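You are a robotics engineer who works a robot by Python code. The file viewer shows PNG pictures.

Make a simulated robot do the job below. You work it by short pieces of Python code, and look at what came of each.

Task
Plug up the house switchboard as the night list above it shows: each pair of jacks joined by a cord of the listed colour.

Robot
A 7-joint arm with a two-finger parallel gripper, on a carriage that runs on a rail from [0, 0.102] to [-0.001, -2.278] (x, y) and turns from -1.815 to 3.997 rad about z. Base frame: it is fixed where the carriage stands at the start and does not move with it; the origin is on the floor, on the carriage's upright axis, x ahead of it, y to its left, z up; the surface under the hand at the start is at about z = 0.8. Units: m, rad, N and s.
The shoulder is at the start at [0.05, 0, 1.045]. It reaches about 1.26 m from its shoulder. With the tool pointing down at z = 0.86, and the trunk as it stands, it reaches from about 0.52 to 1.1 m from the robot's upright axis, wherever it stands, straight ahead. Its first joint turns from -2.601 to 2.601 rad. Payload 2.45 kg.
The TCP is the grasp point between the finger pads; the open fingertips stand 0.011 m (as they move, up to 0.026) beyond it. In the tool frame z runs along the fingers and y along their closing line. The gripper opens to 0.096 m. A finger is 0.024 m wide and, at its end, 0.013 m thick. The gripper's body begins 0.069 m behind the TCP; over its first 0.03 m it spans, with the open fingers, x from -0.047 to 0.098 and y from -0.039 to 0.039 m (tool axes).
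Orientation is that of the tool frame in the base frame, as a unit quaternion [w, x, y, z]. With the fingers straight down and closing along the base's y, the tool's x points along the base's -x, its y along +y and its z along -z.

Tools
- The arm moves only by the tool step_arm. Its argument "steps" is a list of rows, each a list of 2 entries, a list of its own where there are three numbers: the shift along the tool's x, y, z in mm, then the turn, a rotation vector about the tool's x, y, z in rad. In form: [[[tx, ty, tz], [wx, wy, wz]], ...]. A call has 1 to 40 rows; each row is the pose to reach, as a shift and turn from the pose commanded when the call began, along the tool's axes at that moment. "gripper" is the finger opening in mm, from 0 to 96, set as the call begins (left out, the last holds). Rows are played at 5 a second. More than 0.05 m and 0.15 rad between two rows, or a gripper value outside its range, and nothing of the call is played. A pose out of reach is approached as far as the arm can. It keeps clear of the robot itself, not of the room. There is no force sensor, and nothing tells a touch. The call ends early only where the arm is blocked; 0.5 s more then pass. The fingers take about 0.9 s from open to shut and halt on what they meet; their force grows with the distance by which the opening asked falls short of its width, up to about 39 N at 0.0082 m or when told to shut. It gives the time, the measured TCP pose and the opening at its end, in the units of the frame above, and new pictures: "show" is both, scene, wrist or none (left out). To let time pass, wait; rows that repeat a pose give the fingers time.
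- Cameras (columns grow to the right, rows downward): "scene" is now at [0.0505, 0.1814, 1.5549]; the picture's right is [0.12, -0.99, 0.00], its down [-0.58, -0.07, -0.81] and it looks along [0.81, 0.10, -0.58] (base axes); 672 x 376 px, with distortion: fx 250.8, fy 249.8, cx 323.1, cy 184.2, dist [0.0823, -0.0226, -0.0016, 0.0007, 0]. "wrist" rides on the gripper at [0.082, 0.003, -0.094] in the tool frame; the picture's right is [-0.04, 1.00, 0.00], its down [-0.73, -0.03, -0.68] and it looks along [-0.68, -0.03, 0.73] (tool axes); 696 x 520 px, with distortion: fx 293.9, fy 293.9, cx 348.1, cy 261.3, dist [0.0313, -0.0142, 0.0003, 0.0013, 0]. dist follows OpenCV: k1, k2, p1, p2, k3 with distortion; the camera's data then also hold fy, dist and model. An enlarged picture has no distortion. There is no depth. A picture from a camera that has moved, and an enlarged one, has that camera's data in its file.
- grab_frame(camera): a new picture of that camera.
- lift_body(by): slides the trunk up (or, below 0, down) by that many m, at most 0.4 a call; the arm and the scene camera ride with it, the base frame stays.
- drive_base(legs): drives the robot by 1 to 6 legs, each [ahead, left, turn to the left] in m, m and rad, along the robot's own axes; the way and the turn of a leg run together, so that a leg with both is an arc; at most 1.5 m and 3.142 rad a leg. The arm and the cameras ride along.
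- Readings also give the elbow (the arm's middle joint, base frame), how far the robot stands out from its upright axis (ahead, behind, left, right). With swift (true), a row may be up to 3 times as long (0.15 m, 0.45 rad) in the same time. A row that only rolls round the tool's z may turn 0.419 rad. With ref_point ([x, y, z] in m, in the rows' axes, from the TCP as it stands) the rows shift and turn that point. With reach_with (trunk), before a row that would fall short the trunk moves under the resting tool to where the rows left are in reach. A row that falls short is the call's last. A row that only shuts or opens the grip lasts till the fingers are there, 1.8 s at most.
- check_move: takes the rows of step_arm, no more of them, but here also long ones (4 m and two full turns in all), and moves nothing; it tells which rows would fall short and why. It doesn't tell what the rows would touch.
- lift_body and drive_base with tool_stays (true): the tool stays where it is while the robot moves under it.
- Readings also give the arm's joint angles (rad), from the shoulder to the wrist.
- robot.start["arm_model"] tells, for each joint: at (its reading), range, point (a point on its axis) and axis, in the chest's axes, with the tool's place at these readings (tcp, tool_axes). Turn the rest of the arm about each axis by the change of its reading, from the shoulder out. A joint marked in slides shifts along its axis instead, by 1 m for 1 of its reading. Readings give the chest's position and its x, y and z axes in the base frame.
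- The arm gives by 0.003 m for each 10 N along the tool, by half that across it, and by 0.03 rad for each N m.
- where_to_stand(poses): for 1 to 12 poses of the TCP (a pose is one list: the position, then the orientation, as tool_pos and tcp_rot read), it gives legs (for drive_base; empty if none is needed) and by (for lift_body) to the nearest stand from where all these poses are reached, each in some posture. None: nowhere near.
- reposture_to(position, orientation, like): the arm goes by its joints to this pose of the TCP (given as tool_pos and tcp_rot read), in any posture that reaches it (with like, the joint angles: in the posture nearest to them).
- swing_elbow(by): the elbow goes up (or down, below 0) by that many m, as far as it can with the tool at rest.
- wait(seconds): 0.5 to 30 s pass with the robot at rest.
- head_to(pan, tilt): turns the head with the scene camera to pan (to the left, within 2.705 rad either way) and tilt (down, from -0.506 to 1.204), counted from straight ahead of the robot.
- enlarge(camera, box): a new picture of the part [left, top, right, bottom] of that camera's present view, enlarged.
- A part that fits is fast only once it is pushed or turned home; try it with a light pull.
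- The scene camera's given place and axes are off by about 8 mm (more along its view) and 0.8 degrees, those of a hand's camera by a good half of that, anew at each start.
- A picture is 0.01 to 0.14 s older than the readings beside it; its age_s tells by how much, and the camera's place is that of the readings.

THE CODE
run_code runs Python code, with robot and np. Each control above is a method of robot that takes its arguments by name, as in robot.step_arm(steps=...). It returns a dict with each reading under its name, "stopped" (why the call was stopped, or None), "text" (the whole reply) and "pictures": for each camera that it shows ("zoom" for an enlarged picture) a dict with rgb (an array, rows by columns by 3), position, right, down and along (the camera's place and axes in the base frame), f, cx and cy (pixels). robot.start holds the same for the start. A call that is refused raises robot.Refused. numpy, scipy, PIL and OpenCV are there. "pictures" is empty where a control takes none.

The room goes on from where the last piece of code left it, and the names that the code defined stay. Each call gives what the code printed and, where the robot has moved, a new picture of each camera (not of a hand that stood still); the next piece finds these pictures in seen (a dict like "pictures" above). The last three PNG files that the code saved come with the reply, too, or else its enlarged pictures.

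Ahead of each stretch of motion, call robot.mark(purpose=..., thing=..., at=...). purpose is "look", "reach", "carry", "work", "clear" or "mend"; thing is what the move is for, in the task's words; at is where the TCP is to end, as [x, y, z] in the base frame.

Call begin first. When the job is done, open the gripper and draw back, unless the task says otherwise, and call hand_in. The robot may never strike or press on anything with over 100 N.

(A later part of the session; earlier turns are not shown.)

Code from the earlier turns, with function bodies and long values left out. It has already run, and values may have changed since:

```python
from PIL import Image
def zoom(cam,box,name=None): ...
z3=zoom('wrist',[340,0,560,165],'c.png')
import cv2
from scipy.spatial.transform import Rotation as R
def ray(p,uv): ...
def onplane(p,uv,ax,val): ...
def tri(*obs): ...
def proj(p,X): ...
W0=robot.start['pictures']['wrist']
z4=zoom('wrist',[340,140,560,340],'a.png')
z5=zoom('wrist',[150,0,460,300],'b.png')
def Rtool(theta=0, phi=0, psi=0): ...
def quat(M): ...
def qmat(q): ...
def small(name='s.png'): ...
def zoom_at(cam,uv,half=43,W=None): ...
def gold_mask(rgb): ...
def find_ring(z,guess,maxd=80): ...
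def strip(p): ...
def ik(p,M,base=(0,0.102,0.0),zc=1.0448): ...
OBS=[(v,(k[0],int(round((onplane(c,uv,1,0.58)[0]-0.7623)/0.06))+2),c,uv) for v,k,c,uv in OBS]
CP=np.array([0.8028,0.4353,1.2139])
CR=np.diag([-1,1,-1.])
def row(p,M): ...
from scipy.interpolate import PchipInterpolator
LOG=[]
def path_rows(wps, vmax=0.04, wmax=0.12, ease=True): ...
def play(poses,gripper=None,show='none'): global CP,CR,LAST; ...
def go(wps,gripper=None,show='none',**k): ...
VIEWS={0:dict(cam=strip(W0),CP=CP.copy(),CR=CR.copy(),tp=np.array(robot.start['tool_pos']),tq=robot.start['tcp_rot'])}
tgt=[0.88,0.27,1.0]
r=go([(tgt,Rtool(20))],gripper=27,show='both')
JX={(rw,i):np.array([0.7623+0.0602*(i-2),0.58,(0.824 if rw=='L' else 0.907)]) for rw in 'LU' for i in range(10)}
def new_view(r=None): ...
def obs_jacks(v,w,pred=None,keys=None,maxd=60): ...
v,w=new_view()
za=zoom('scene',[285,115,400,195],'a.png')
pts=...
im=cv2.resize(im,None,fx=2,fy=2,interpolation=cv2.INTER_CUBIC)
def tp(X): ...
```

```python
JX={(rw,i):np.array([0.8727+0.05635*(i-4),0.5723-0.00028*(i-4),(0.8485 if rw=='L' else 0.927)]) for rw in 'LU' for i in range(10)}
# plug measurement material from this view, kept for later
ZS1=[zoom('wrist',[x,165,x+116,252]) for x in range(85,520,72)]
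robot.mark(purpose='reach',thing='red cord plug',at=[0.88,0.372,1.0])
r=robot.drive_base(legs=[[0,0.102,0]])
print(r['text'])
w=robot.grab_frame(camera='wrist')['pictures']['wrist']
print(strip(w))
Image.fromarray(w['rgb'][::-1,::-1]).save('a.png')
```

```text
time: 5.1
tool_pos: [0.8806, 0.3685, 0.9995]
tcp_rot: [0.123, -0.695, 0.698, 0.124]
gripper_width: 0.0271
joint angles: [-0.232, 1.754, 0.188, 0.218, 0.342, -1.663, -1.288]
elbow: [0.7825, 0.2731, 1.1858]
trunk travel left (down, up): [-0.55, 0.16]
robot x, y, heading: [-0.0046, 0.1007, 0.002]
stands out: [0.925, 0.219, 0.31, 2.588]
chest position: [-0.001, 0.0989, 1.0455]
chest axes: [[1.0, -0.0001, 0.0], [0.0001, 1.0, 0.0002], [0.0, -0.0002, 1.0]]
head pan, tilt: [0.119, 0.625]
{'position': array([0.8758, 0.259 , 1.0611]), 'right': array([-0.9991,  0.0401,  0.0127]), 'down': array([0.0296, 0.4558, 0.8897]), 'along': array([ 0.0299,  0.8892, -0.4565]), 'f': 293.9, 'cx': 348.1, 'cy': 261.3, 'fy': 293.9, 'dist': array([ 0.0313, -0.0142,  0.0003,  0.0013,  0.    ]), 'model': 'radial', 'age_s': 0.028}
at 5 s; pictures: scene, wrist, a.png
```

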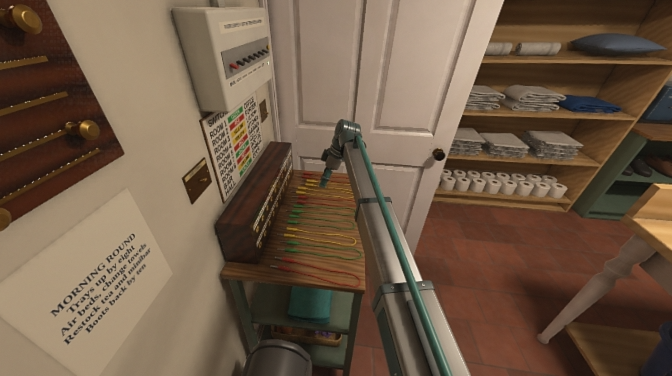

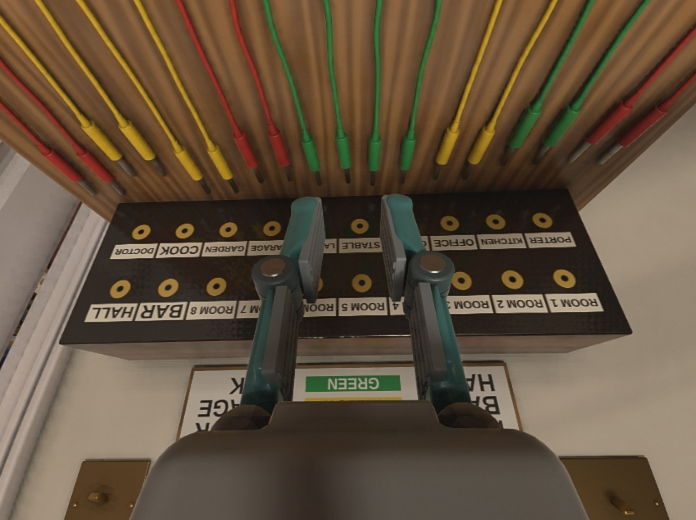

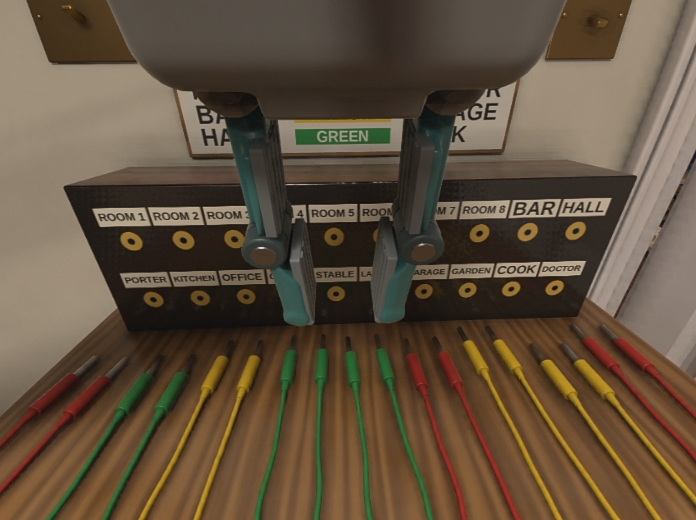

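```python
CP=CP+np.array([0,0.099,0]);LAST=r
BASE=(0,0.099,0)
v,w=new_view(r)
print(obs_jacks(v,w))
from scipy.optimize import least_squares
# nominal camera in tool frame
CAMT=np.array([0.0824,0.0028,-0.094]);CAMR=R.from_matrix(np.array([[-0.0411,-0.7326,-0.6794],[0.9991,-0.0295,-0.0287],[0.001,-0.68,0.7332]])).as_matrix()
def nrm(c,uv): return np.array([(uv[0]-c['cx'])/c['f'],(uv[1]-c['cy'])/c['f']])
def jack_xyz(b,k):
    loc=np.array([(k[1]-4.5)*b[6],0,(0 if k[0]=='L' else b[7])])
    return b[:3]+R.from_rotvec(b[3:6]).apply(loc)
def view_pose(V,d):
    return V['CP']+d[:3],R.from_rotvec(d[3:6]).as_matrix()@V['CR']
def cam_pose(p,M,he):
    return p+M@(CAMT+he[:3]),M@CAMR@R.from_rotvec(he[3:6]).as_matrix()
BP=np.array([0.9,0.572,0.8485,0,0,0,0.05635,0.0785]);HE=np.zeros(6);DV={}
def bundle(verbose=True):
    global BP,HE,JX
    ids=sorted({o[0] for o in OBS})
    x0=np.r_[BP,HE,np.concatenate([DV.get(i,np.zeros(6)) for i in ids])]
    ob={i:[o for o in OBS if o[0]==i] for i in ids}
    N={i:np.array([nrm(o[2],o[3]) for o in ob[i]]) for i in ids}
    LOC={i:np.array([[o[1][1]-4.5,0,o[1][0]=='U'] for o in ob[i]],float) for i in ids}
    def f(x,only=False):
        b=x[:8];he=x[8:14];res=[];pri=[he[:3]/0.003,he[3:]/0.006,b[3:5]/0.002]
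        Rb=R.from_rotvec(b[3:6]).as_matrix()
        for j,i in enumerate(ids):
            d=x[14+6*j:20+6*j];V=VIEWS[i]
            p,M=view_pose(V,d);c,Rc=cam_pose(p,M,he)
            X=(b[:3]+(LOC[i]*[b[6],1,b[7]])@Rb.T-c)@Rc
            res.append(((X[:,:2]/X[:,2:]-N[i])/0.0004).ravel())
            pri+= [d[:3]/0.0006,d[3:]/0.002,(p-V['tp'])/0.001]
            pri+= [R.from_matrix(M@qmat(V['tq']).T).as_rotvec()/0.002]
        return np.concatenate(res) if only else np.concatenate(res+pri)
    s=least_squares(f,x0,x_scale=1e-3,loss='soft_l1',f_scale=2)
    BP=s.x[:8];HE=s.x[8:14]
    for j,i in enumerate(ids): DV[i]=s.x[14+6*j:20+6*j]
    JX={(rw,i):jack_xyz(BP,(rw,i)) for rw in 'LU' for i in range(10)}
    if verbose:
        sd=np.sqrt(np.diag(np.linalg.inv(s.jac.T@s.jac)))
        print('board',np.round(BP,5),'\n he',HE,'sd',sd[8:14],'\n rms',np.sqrt(np.mean(f(s.x,True)**2))*0.0004)
        for i in ids[-4:]: print(' view',i,len(ob[i]),DV[i])
bundle()
def cam_of(v,z=None):
    V=VIEWS[v];p,M=view_pose(V,DV.get(v,np.zeros(6)));c,Rc=cam_pose(p,M,HE)
    o=dict(z if z is not None else V['cam']);o.update(position=c,right=Rc[:,0],down=Rc[:,1],along=Rc[:,2]);return o
def rectify(cams,x0,x1,y0,y1,z,ppm=2000):
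    xs=np.arange(x0,x1,1/ppm);ys=np.arange(y1,y0,-1/ppm)
    Xg,Yg=np.meshgrid(xs,ys);P=np.stack([Xg.ravel(),Yg.ravel(),np.full(Xg.size,z)],1)
    out=np.zeros((len(ys),len(xs),3),np.uint8)
    for c in cams:
        Q=P-np.array(c['position']);zz=Q@np.array(c['along']);x=Q@np.array(c['right'])/zz;y=Q@np.array(c['down'])/zz
        if c.get('dist') is not None:
            k1,k2,p1,p2,k3=c['dist'];r2=x*x+y*y;rad=1+k1*r2+k2*r2*r2
            x,y=x*rad+2*p1*x*y+p2*(r2+2*x*x),y*rad+p1*(r2+2*y*y)+2*p2*x*y
        u=(x*c['f']+c['cx']).reshape(Xg.shape).astype(np.float32);vv=(y*c.get('fy',c['f'])+c['cy']).reshape(Xg.shape).astype(np.float32)
        h,ww=c['rgb'].shape[:2];m=(u>1)&(u<ww-2)&(vv>1)&(vv<h-2)&(zz.reshape(Xg.shape)>0)
        out[m]=cv2.remap(c['rgb'],u,vv,cv2.INTER_LINEAR)[m]
    return out
def grid(im,x0,x1,y0,y1,ppm,step=0.05):
    im=im.copy()
    for x in np.arange(np.ceil(x0/step)*step,x1,step):
        u=int(round((x-x0)*ppm));cv2.line(im,(u,0),(u,8),(255,255,255),1);cv2.putText(im,'%.2f'%x,(u-15,22),0,0.4,(255,255,255),1)
    for y in np.arange(np.ceil(y0/step)*step,y1,step):
        u=int(round((y1-y)*ppm));cv2.line(im,(0,u),(8,u),(255,255,255),1);cv2.putText(im,'%.2f'%y,(10,u+4),0,0.4,(255,255,255),1)
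    return im
ZS2=[zoom('wrist',[x,85,x+160,205]) for x in range(0,540,107)]
a=rectify([cam_of(2,z) for z in ZS2],0.57,1.24,0.45,0.58,0.808)
b=rectify([cam_of(1,z) for z in ZS1],0.57,1.24,0.45,0.58,0.808)
c=rectify([cam_of(0,W0),cam_of(0,z5),cam_of(0,z3),cam_of(0,z4)],0.57,1.24,0.2,0.58,0.808)
Image.fromarray(np.vstack([grid(a,0.57,1.24,0.45,0.58,2000),b,grid(c,0.57,1.24,0.2,0.58,2000)])).save('a.png')
```

```text
[('L', 0), ('L', 1), ('L', 2), ('L', 4), ('L', 6), ('L', 7), ('L', 8), ('L', 9), ('U', 0), ('U', 1), ('U', 2), ('U', 4), ('U', 7), ('U', 8), ('U', 9)]
board [ 0.901   0.5708  0.8508 -0.0005  0.0004 -0.0038  0.0558  0.0778] 
 he [-0.0018 -0.0006  0.0004  0.001   0.     -0.0037] sd [0.0011 0.0011 0.0029 0.0015 0.0035 0.0027] 
 rms 0.00011556679086748386
 view 0 16 [-0.      0.0002  0.      0.0012 -0.0001  0.0002]
 view 1 12 [-0.0002  0.0002 -0.0002  0.0013  0.0007 -0.0011]
 view 2 15 [ 0.0002 -0.0003 -0.0003  0.0006  0.001  -0.0023]
at 5 s; pictures: a.png
```

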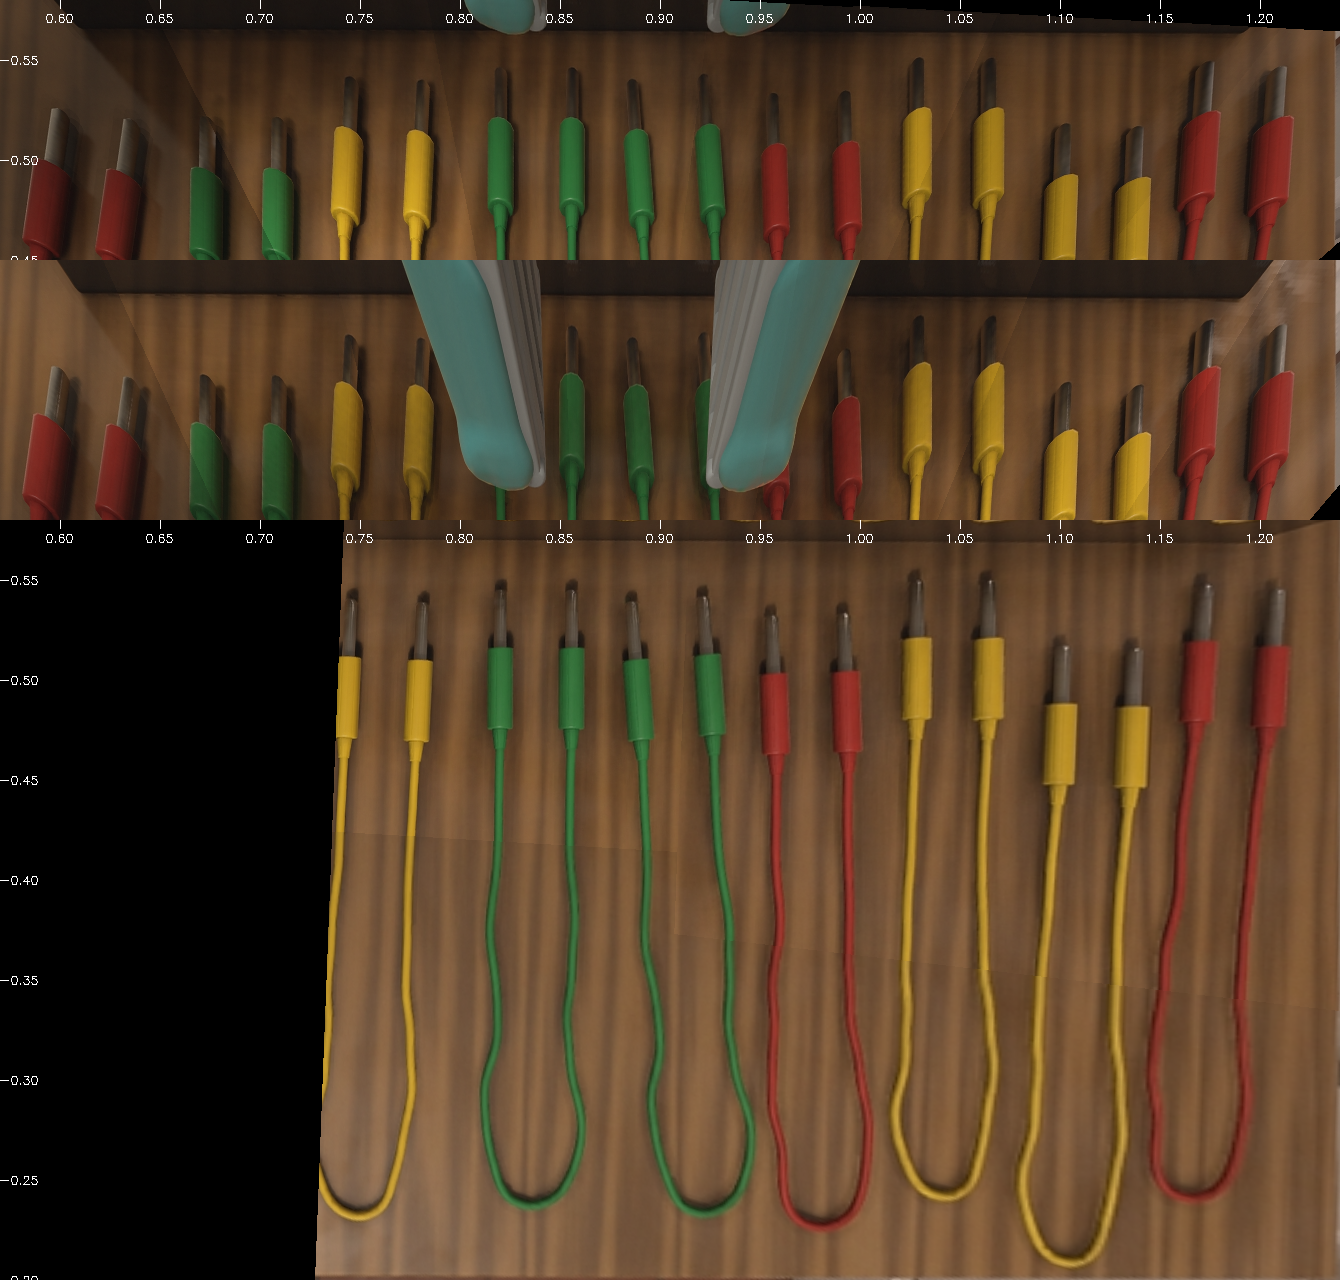

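```python
def cam_tool(z):
    c,Rc=cam_pose(np.zeros(3),np.eye(3),HE)
    o=dict(z);o.update(position=c,right=Rc[:,0],down=Rc[:,1],along=Rc[:,2]);return o
zf=zoom('wrist',[290,185,406,272])
ct=cam_tool(zf)
im=cv2.resize(zf['rgb'],None,fx=2,fy=2,interpolation=cv2.INTER_CUBIC)
for s in (-1,1):
    pts=np.array([[0.012,s*0.01355,-0.012],[0.012,s*0.01355,0.025],[-0.012,s*0.01355,0.025],[-0.012,s*0.01355,-0.012]])
    u=(proj(ct,pts)*2+0.5).astype(np.int32);cv2.polylines(im,[u],True,(255,0,0),1)
Image.fromarray(im).save('a.png')
# table height: base edge of the board in view 2 and view 0
zb=zoom('wrist',[100,170,216,257],'b.png');zc=zoom('wrist',[480,160,596,247],'c.png')
```

```text
at 5 s; pictures: a.png, b.png, c.png
```

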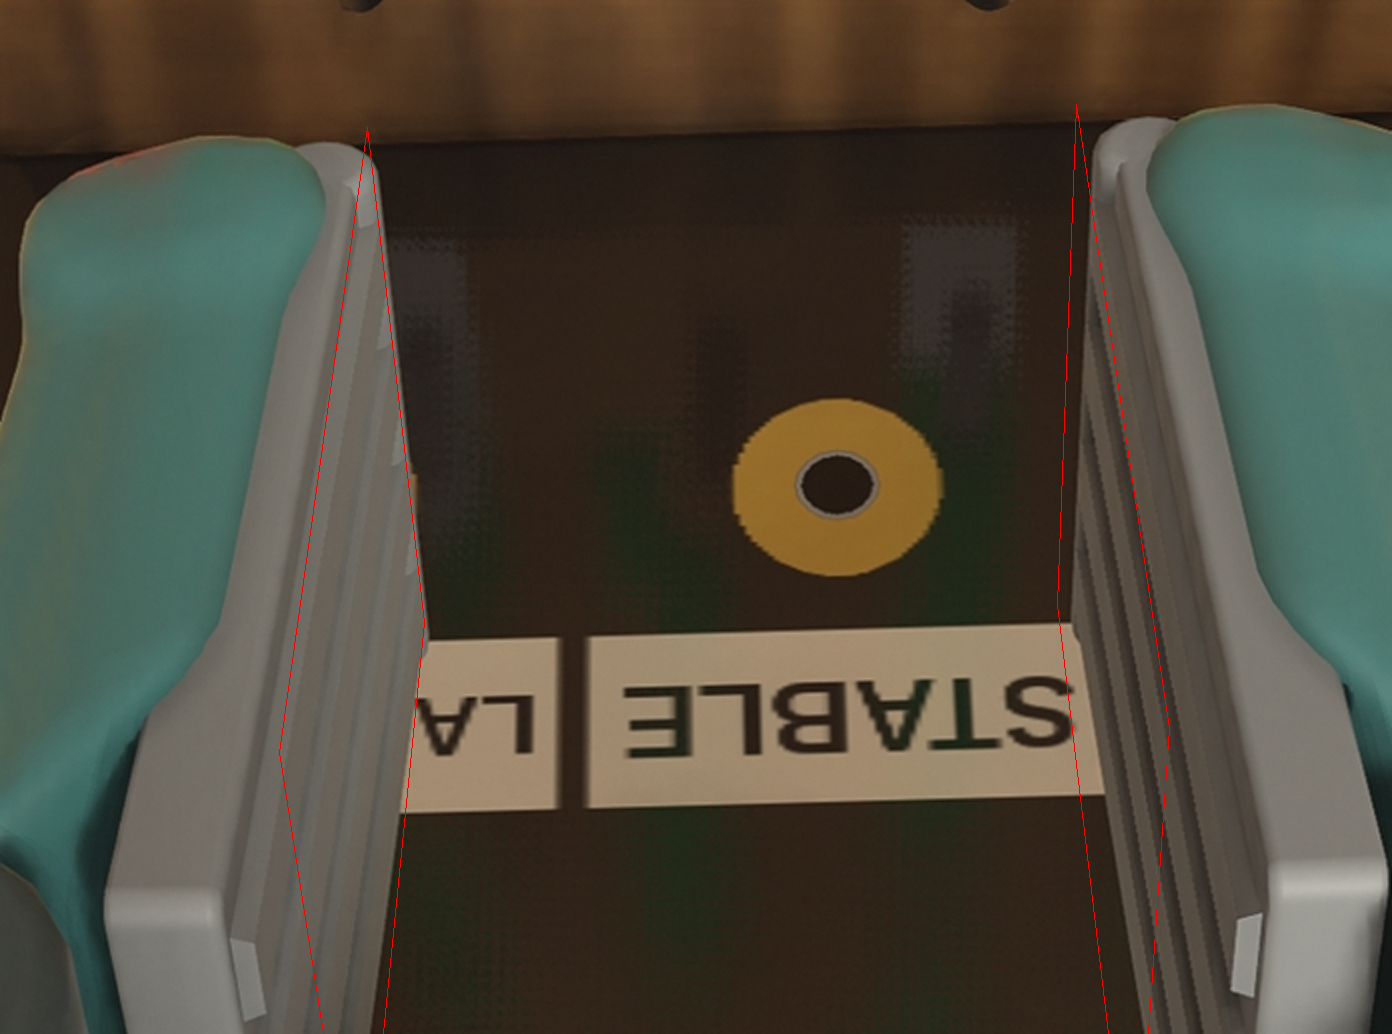

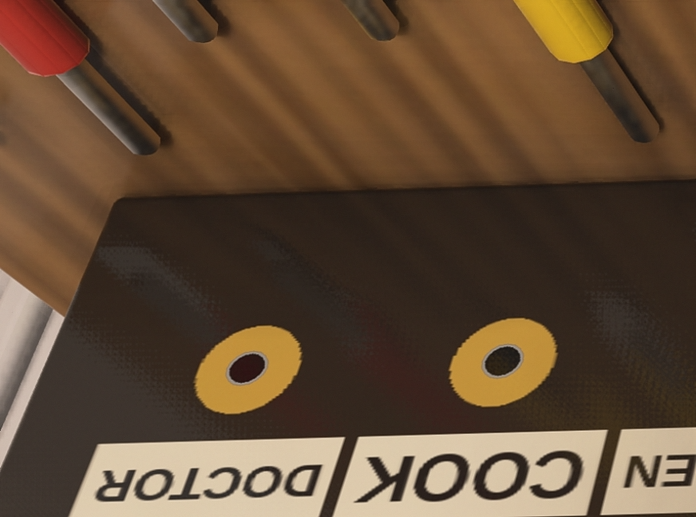

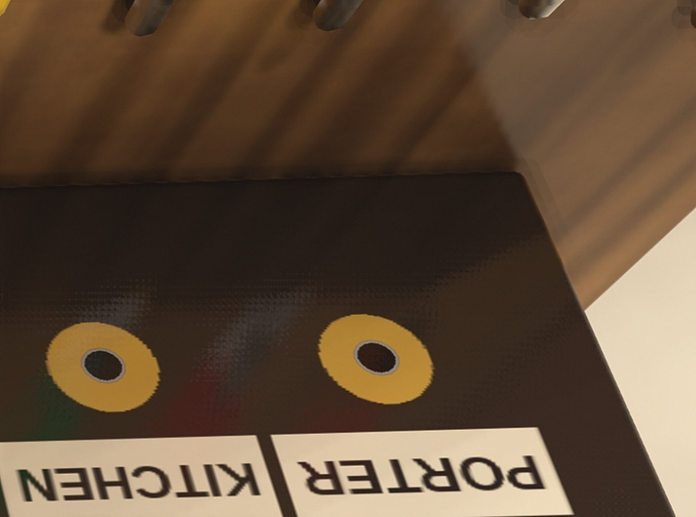

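```python
def on_face(c,uv):
    o,d=ray(c,uv);n=R.from_rotvec(BP[3:6]).apply([0,1,0]);return o+d*((BP[:3]-o)@n)/(d@n)
for z,uv in ((zb,(200,196)),(zb,(600,182)),(zc,(100,184)),(zc,(500,172)),(zf,(380,65))): print(on_face(cam_of(2,z),uv))
for uv in ((115,197),): print(on_face(cam_of(2,zb),uv))
print(on_face(cam_of(2,zc),(524,172)),on_face(cam_of(2),(632,334)),on_face(cam_of(2),(60,343)))
# silhouette tools for a plug: A = centre of body's front face, u = axis toward the tip
RB,LB,RP,LP=0.006,0.040,0.0032,0.030
def circ(c,u,r,n=48):
    a=np.cross(u,[0.3,0.1,1.]);a/=np.linalg.norm(a);b=np.cross(u,a);t=np.linspace(0,2*np.pi,n,endpoint=False)
    return c+r*(np.outer(np.cos(t),a)+np.outer(np.sin(t),b))
def draw_plug(im,cam,A,u,s=1,col=(255,255,255)):
    for c0,c1,r0 in ((A,A-LB*u,RB),(A,A+LP*u,RP)):
        q=proj(cam,np.vstack([circ(c0,u,r0),circ(c1,u,r0)]))*s+(s-1)/2
        h=cv2.convexHull((q*16).astype(np.int32));cv2.polylines(im,[h],True,col,1,cv2.LINE_AA,4)
    q=proj(cam,circ(A-LB*u,u,RB))*s+(s-1)/2;cv2.polylines(im,[(q*16).astype(np.int32)],True,col,1,cv2.LINE_AA,4)
def uvec(yaw,pitch=0): return np.array([-np.sin(yaw)*np.cos(pitch),np.cos(yaw)*np.cos(pitch),np.sin(pitch)])
z=zoom('wrist',[215,110,331,197])
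im=cv2.resize(z['rgb'],None,fx=2,fy=2,interpolation=cv2.INTER_CUBIC)
for A,yw in (([0.9933,0.505,0.808],0.03),([0.957,0.504,0.808],0.03),([0.9245,0.513,0.808],0.08)):
    draw_plug(im,cam_of(2,z),np.array(A),uvec(yw),2)
Image.fromarray(im).save('a.png')
```

```text
[1.178  0.5697 0.8033]
[1.0856 0.5701 0.803 ]
[0.6949 0.5715 0.803 ]
[0.6085 0.5719 0.8032]
[0.8803 0.5708 0.8029]
[1.198  0.5696 0.8028]
[0.6034 0.5719 0.8034] [0.6054 0.572  0.9907] [1.1957 0.5697 0.9891]
at 5 s; pictures: a.png
```

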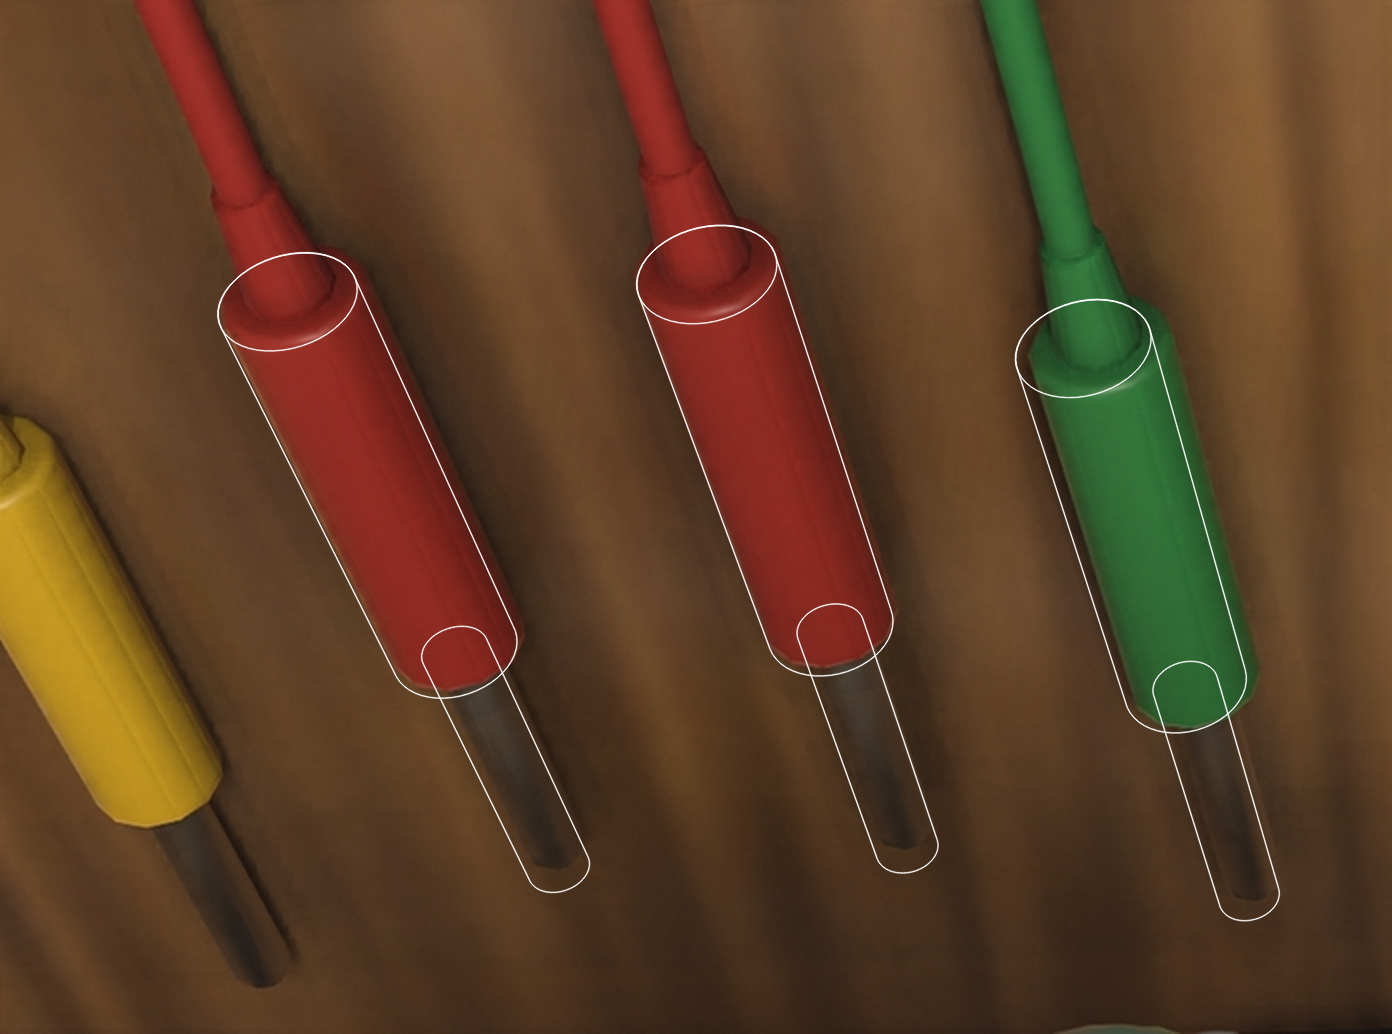

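```python
ZT=0.803
def grasp_pose(A,yaw,theta=20,phi=0,psi=None,back=0.023,dz=0.0):
    M=Rtool(theta,phi,np.degrees(yaw) if psi is None else psi)
    u=uvec(yaw);G=np.array([A[0],A[1],ZT+RB])-back*u
    # height of the TCP that leaves the lowest fingertip corner at the table
    low=min((M@np.array([sx*0.012,sy,0.0255]))[2] for sx in (-1,1) for sy in (-0.016,0.016))
    zt=ZT-low+dz
    s=(zt-G[2])/-M[2,2]
    return G-s*M[:,2],M,s
gp,gM,s=grasp_pose([0.9930,0.5030],0.02)
print(gp,s,ik(gp,gM,BASE))
robot.mark(purpose='reach',thing='red cord plug',at=list(map(float,gp)))
hov=gp-0.04*gM[:,2]
r=go([(hov-0.03*gM[:,2]+[-0.015,0,0],gM),(hov,gM,0.02)],show='wrist')
v,w=new_view();print(obs_jacks(v,w,pred=lambda c,X:proj(cam_of(v,c),X)[0]));bundle()
cw=cam_of(v)
z=zoom_at('wrist',proj(cw,[0.993,0.495,0.809])[0],65)
im=cv2.resize(z['rgb'],None,fx=2,fy=2,interpolation=cv2.INTER_CUBIC)
for A,yw in (([0.9930,0.503,0.809],0.02),):
    draw_plug(im,cam_of(v,z),np.array(A),uvec(yw),2)
Image.fromarray(im).save('a.png')
```

```text
[0.9936 0.472  0.8311] 0.02348257617633898 {'L': np.float64(0.9913), 'q1': np.float64(-0.306), 'q2': np.float64(1.561), 'q5': np.float64(0.336), 'q6': np.float64(-1.464)}
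t 7.0 rows 7 pos [0.993  0.4604 0.8681] err mm [-0.9  2.1 -0.6] rot [ 0.001  0.001 -0.008] grip 0.0271 stopped None
[('L', 2), ('L', 3), ('L', 4), ('L', 6), ('L', 8), ('L', 9)]
board [ 0.9009  0.5711  0.8503 -0.0002  0.0002 -0.0025  0.0559  0.0779] 
 he [-0.0015 -0.0009  0.0004  0.0008  0.0009 -0.0039] sd [0.0009 0.0009 0.0029 0.0014 0.0025 0.0021] 
 rms 0.0001115800023441788
 view 0 16 [-0.      0.0002  0.0001  0.0011 -0.0002  0.0006]
 view 1 12 [-0.0002  0.0002 -0.0003  0.0011  0.0003 -0.0008]
 view 2 15 [ 0.0001 -0.0002 -0.0004  0.0005  0.0006 -0.0019]
 view 3 6 [-0.0002  0.0003 -0.      0.0005  0.0015 -0.0066]
at 7 s; pictures: scene, wrist, a.png
```

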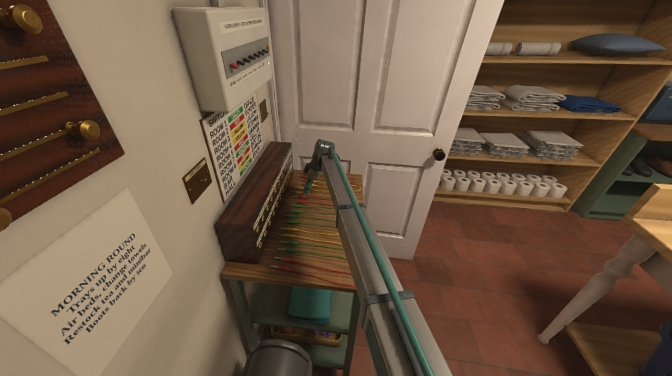

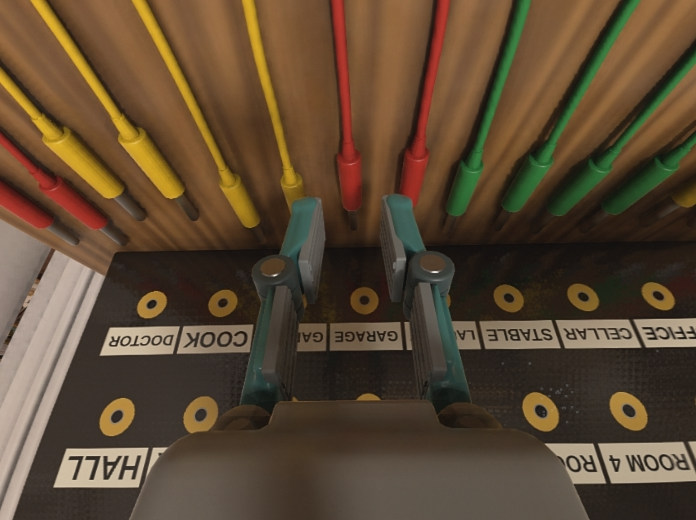

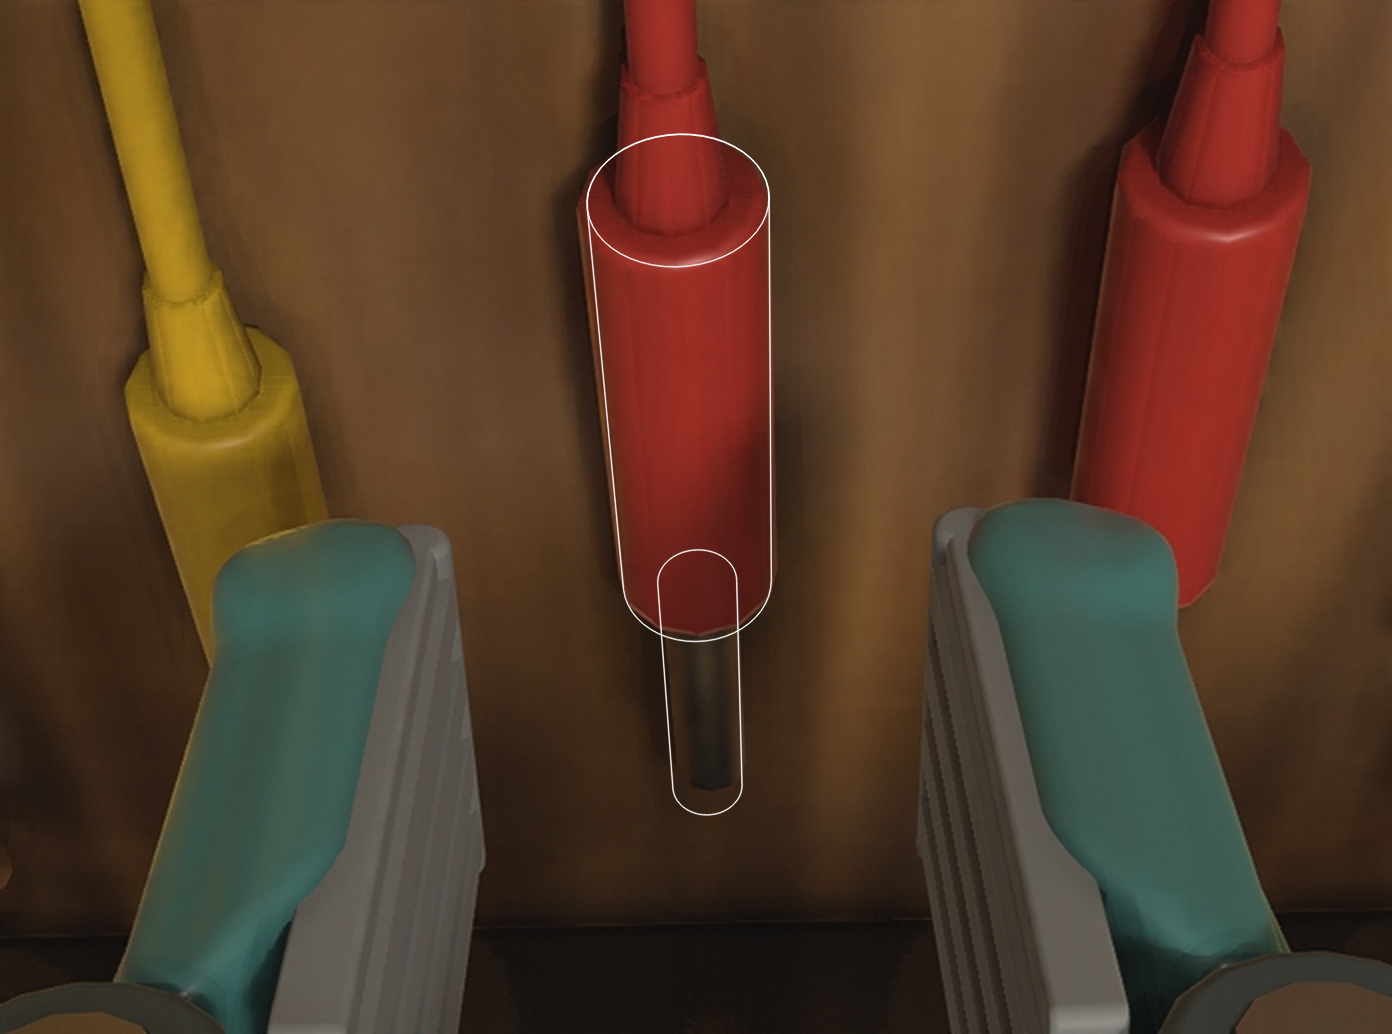

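```python
RB=0.0064
gp,gM,s=grasp_pose([0.9932,0.5025],0.02)
r=go([(gp,gM,0.018)])
r=play([(gp,gM)],gripper=0,show='wrist')
v,w=new_view();print(obs_jacks(v,w,pred=lambda c,X:proj(cam_of(v,c),X)[0]));bundle()
z=zoom('wrist',[290,180,406,267]);ZG=z;VG=v
im=cv2.resize(z['rgb'],None,fx=2,fy=2,interpolation=cv2.INTER_CUBIC)
draw_plug(im,cam_of(v,z),np.array([0.9932,0.5025,0.8093]),uvec(0.015),2)
Image.fromarray(im).save('a.png')
```

```text
t 8.3 rows 4 pos [0.9942 0.4726 0.8294] err mm [ 0.4  1.  -1.7] rot [ 0.001  0.001 -0.008] grip 0.0271 stopped None
t 9.0 rows 1 pos [0.9943 0.4727 0.8291] err mm [ 0.5  1.1 -2. ] rot [ 0.001  0.003 -0.002] grip 0.0126 stopped None
[('L', 3), ('L', 4), ('L', 6), ('L', 8), ('L', 9)]
board [ 0.9009  0.5713  0.8502 -0.0001 -0.0001 -0.0025  0.056   0.078 ] 
 he [-0.0012 -0.0008  0.0004  0.0005  0.0009 -0.0041] sd [0.0008 0.0009 0.0029 0.0013 0.0022 0.0019] 
 rms 0.00011031334772417489
 view 1 12 [-0.0001  0.0002 -0.0003  0.0012  0.0002 -0.001 ]
 view 2 15 [ 0.0002 -0.     -0.0003  0.0005  0.0005 -0.002 ]
 view 3 6 [ 0.      0.0006 -0.      0.0005  0.0013 -0.0068]
 view 4 5 [-0.0002 -0.0001 -0.0007  0.0003  0.0013 -0.0006]
at 9 s; pictures: scene, wrist, a.png
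```

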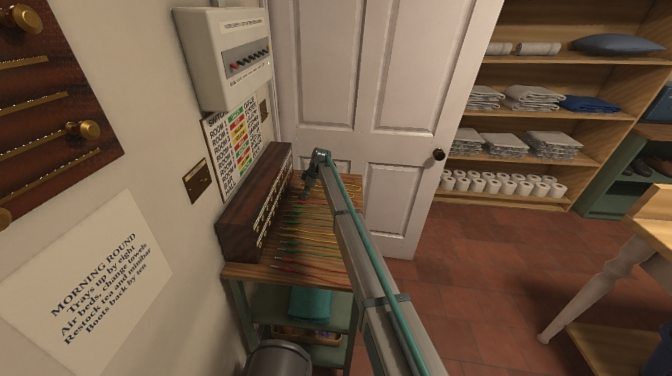

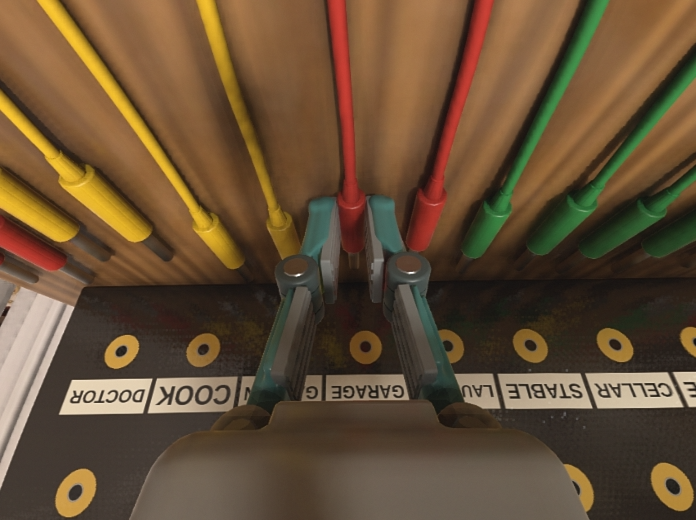

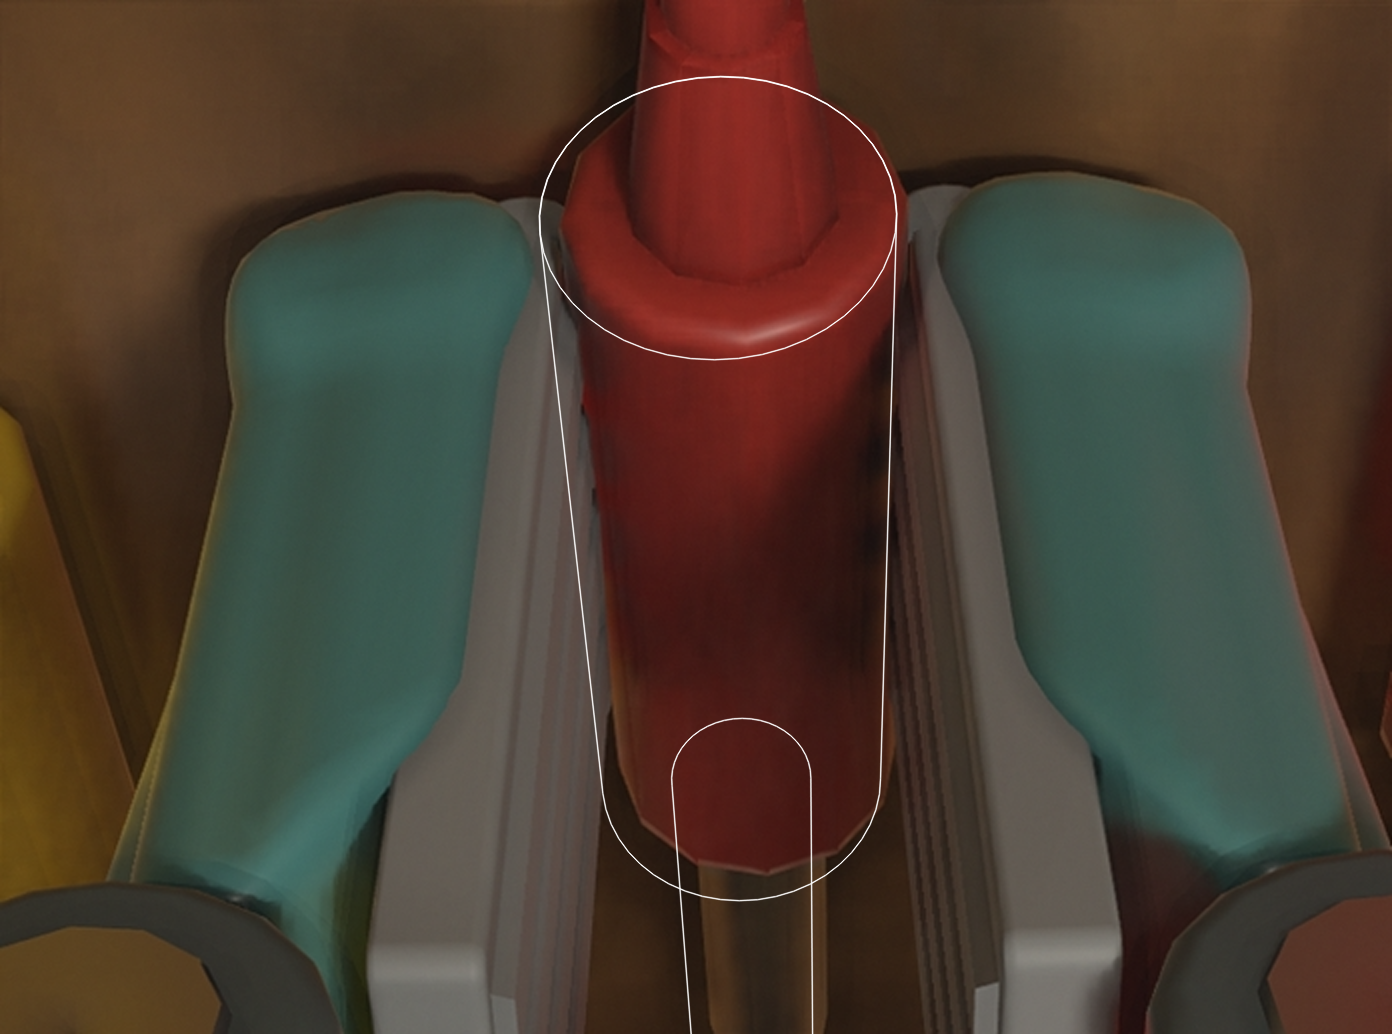

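```python
ZG2=zoom('wrist',[292,215,408,302])
AT=gM.T@(np.array([0.9930,0.5015,0.8088])-gp);AT[1]=0;UT=gM.T@uvec(0.02);print(AT,UT)
def board_axes():
    Rb=R.from_rotvec([0,0,BP[5]]).as_matrix();return Rb[:,0],Rb[:,1],Rb[:,2]
def ins_pose(key,gap,phi,AT_=None,UT_=None):
    # TCP pose that puts the pin's tip 'gap' in front of the jack, plug square to the face
    At=AT if AT_ is None else AT_;Ut=UT if UT_ is None else UT_
    bx,by,bz=board_axes()
    th=np.degrees(np.arctan2(Ut[2],-Ut[0]))
    M=Rtool(th,phi,np.degrees(BP[5]))
    a=M@Ut;c=np.cross(a,by);M=R.from_rotvec(c).as_matrix()@M
    A=JX[key]-by*(gap+LP)
    return A-M@At,M
key=('L',9);PHI=37
pp,pM=ins_pose(key,0.010,PHI);print(pp,ik(pp,pM,BASE),ik(*ins_pose(key,-0.033,PHI),BASE))
wps=[(gp+[0.004,0,0.035],gM,0.025),(np.array([1.07,0.485,0.895]),Rtool(20,22)),(pp+[0,-0.006,0.004],pM,0.035),(pp,pM,0.012)]
poses=path_rows(wps);print(max(ik(p,M,BASE)['L'] for p,M in poses))
robot.mark(purpose='carry',thing='red cord plug to DOCTOR jack',at=list(map(float,pp)))
r=play(poses,show='wrist')
v,w=new_view();print(obs_jacks(v,w,pred=lambda c,X:proj(cam_of(v,c),X)[0],maxd=90));bundle()
z=zoom('wrist',[292,215,408,302])
im=cv2.resize(z['rgb'],None,fx=2,fy=2,interpolation=cv2.INTER_CUBIC)
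draw_plug(im,cam_tool(z),AT,UT,2)
Image.fromarray(np.hstack([im[:,450:1050],cv2.resize(ZG2['rgb'],None,fx=2,fy=2,interpolation=cv2.INTER_CUBIC)[:,450:1050]])).save('a.png')
```

```text
[-0.0205  0.      0.0311] [-0.9397  0.      0.342 ]
[1.1392 0.5008 0.868 ] {'L': np.float64(1.0207), 'q1': np.float64(-0.327), 'q2': np.float64(1.557), 'q5': np.float64(0.187), 'q6': np.float64(-0.855)} {'L': np.float64(1.0355), 'q1': np.float64(-0.366), 'q2': np.float64(1.557), 'q5': np.float64(0.154), 'q6': np.float64(-0.849)}
1.0207
t 11.2 rows 9 pos [1.1386 0.4998 0.8687] err mm [-0.6 -1.   0.7] rot [ 0.004 -0.002 -0.003] grip 0.0126 stopped None
[('L', 7)]
board [ 0.9008  0.5713  0.8498 -0.0001 -0.0001 -0.0025  0.056   0.078 ] 
 he [-0.0012 -0.0007  0.0009  0.0005  0.0009 -0.0042] sd [0.0007 0.0007 0.0011 0.0013 0.0021 0.0018] 
 rms 0.00010923288657859374
 view 2 15 [ 0.0002 -0.     -0.0003  0.0005  0.0005 -0.002 ]
 view 3 6 [ 0.      0.0006 -0.      0.0005  0.0014 -0.0068]
 view 4 5 [-0.0003 -0.0001 -0.0007  0.0003  0.0013 -0.0006]
 view 5 1 [-0.0001 -0.0002  0.0001  0.0018 -0.0011 -0.0013]
at 11 s; pictures: scene, wrist, a.png
```

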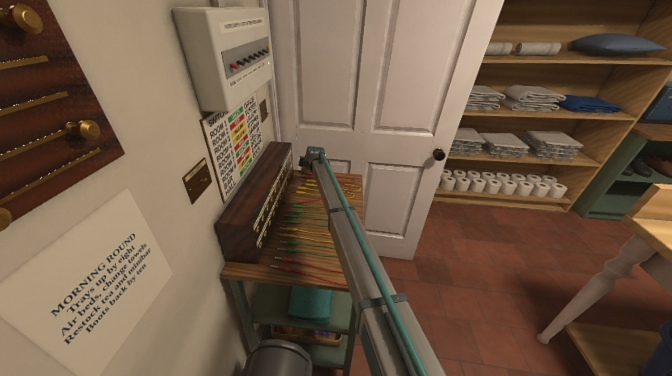

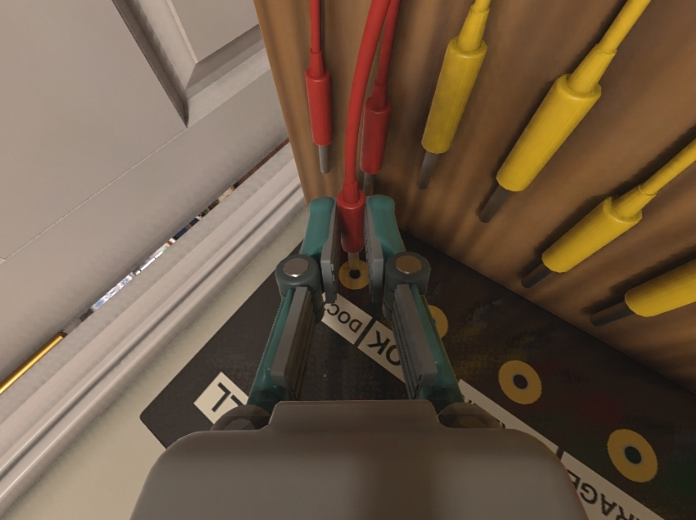

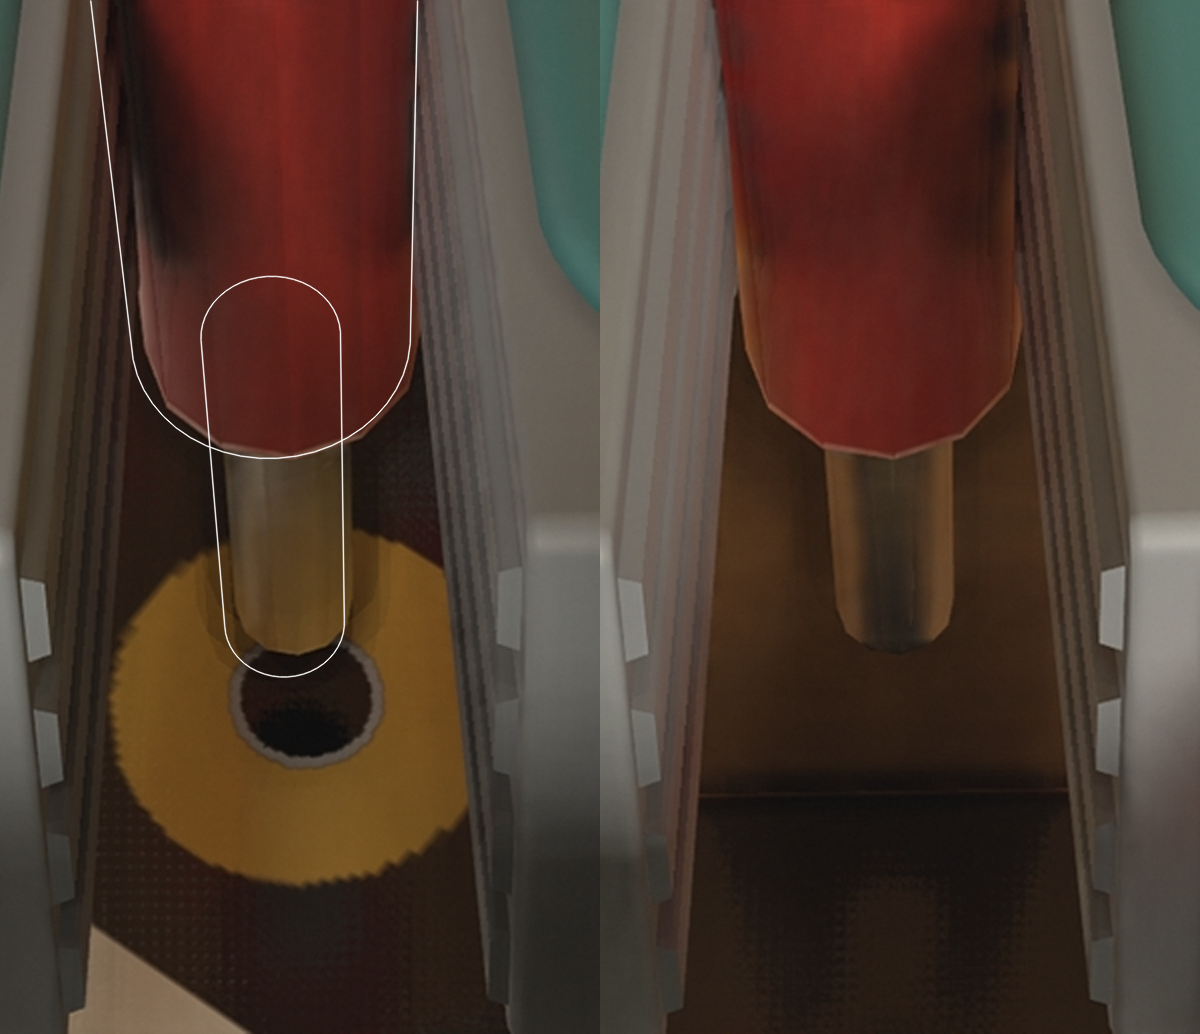

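```python
from scipy.ndimage import map_coordinates
def sample(z,uv):
    im=z['rgb'].astype(np.float32)
    return np.stack([map_coordinates(im[...,c],[uv[...,1],uv[...,0]],order=1,mode='constant',cval=np.nan) for c in range(3)],-1)
def pj(c,X):
    Q=np.asarray(X)-np.array(c['position']);zz=Q@np.array(c['along'])
    return np.stack([Q@np.array(c['right'])/zz*c['f']+c['cx'],Q@np.array(c['down'])/zz*c['f']+c['cy']],-1)
RO=0.011
def ring_fit(c,X,search=0.004,dbg=False):
    # outer edge of the brass ring, sought along radial lines in the face plane
    bx,by,bz=board_axes();X=X.copy();n=120
    for it,sr in enumerate((search,0.0015)):
        t=np.linspace(0,2*np.pi,n,endpoint=False);D=np.outer(np.cos(t),bx)+np.outer(np.sin(t),bz)
        rs=np.arange(RO-sr-0.0008,RO+sr+0.0008,0.00005)
        col=sample(c,pj(c,X+D[:,None,:]*rs[None,:,None]))
        g=(col[...,0]+col[...,1])/2-col[...,2]
        pts=[];k=10
        for i in range(n):
            gi=g[i];d=np.array([gi[j-k:j].mean()-gi[j:j+k].mean() for j in range(k,len(rs)-k)])
            if np.all(np.isnan(d)): continue
            j=np.nanargmax(d)+k
            cin=col[i,j-k:j-3].mean(0);cout=col[i,j+3:j+k].mean(0)
            if d[j-k]<18 or not(0.62<cin[1]/cin[0]<0.86) or cout.max()>0.62*cin.max() or cout[0]<cout[1]*0.98: continue
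            pts.append((rs[j]-0.000025)*np.array([np.cos(t[i]),np.sin(t[i])]))
        if len(pts)<25: return None
        pts=np.array(pts);best=None;rng=np.random.default_rng(0)
        for _ in range(150):
            a,b=pts[rng.choice(len(pts),2,replace=False)];m=(a+b)/2;h=np.linalg.norm(b-a)/2
            if h<0.003 or h>RO: continue
            nn=np.array([-(b-a)[1],(b-a)[0]])/(2*h)*np.sqrt(RO**2-h*h)
            for cc in (m+nn,m-nn):
                ok=np.abs(np.linalg.norm(pts-cc,axis=1)-RO)<0.0003
                if best is None or ok.sum()>best[0]: best=(ok.sum(),cc,ok)
        if best is None or best[0]<25: return None
        q=pts[best[2]]
        s=least_squares(lambda p:np.r_[np.linalg.norm(q-p[:2],axis=1)-p[2],(p[2]-RO)*2]*1e4,np.r_[best[1],RO],x_scale=1e-3)
        X=X+s.x[0]*bx+s.x[1]*bz
    ang=np.arctan2(*(q-s.x[:2]).T);spread=np.linalg.eigvalsh(np.cov(np.c_[np.cos(ang),np.sin(ang)].T,bias=True)+np.outer(*[np.c_[np.cos(ang),np.sin(ang)].mean(0)]*2))[0]
    return X,s.x[2],len(q),spread
def obs_rings(v,keys=None,minn=45,verbose=True):
    global OBS
    w=cam_of(v);out=[]
    OBS=[o for o in OBS if o[0]!=v]
    for k,X in JX.items():
        if keys and k not in keys: continue
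        if (X-w['position'])@w['along']<0.05: continue
        uv=proj(w,X)[0];uvp=pj(w,X)
        if not(12<uv[0]<684 and 12<uv[1]<508) or np.abs(uv-uvp).max()>25: continue
        if uv[1]>425 and 150<uv[0]<560: continue
        z=zoom_at('wrist',uv);c=cam_of(v,z);f=ring_fit(c,X)
        if f is None or f[2]<minn or f[3]<0.15: continue
        OBS.append((v,k,strip(z),pj(c,f[0])));out.append((k,np.round((f[0]-X)*1000,1)[[0,2]].tolist(),round(f[1]*1000,2),f[2]))
    if verbose: print(out)
    return out
obs_rings(5);bundle()
za=zoom('wrist',[455,40,655,235]);zb=zoom('wrist',[515,180,675,300])
Image.fromarray(cv2.resize(za['rgb'],None,fx=2,fy=2,interpolation=cv2.INTER_CUBIC)).save('a.png')
Image.fromarray(cv2.resize(zb['rgb'],None,fx=2,fy=2,interpolation=cv2.INTER_CUBIC)).save('b.png')
```

```text
[(('L', 6), [0.5, 0.1], np.float64(11.04), 120), (('L', 7), [0.3, 0.1], np.float64(11.05), 120), (('L', 8), [-0.2, 0.0], np.float64(11.12), 48), (('L', 9), [-0.7, -0.0], np.float64(11.06), 79)]
board [ 0.9006  0.5716  0.8494 -0.     -0.0003  0.0003  0.056   0.078 ] 
 he [-0.001  -0.0013  0.001   0.0007  0.003  -0.0057] sd [0.0007 0.0007 0.001  0.0012 0.0018 0.0016] 
 rms 0.00012062116575287816
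 view 2 15 [ 0.0002 -0.0001 -0.0004  0.0006  0.0008 -0.0018]
 view 3 6 [-0.0001  0.0009 -0.0002  0.0004  0.0017 -0.0066]
 view 4 5 [-0.0004  0.0003 -0.0008  0.0002  0.0016 -0.0004]
 view 5 4 [-0.0002 -0.0008  0.0004  0.0018 -0.002  -0.0018]
at 11 s; pictures: a.png, b.png
```

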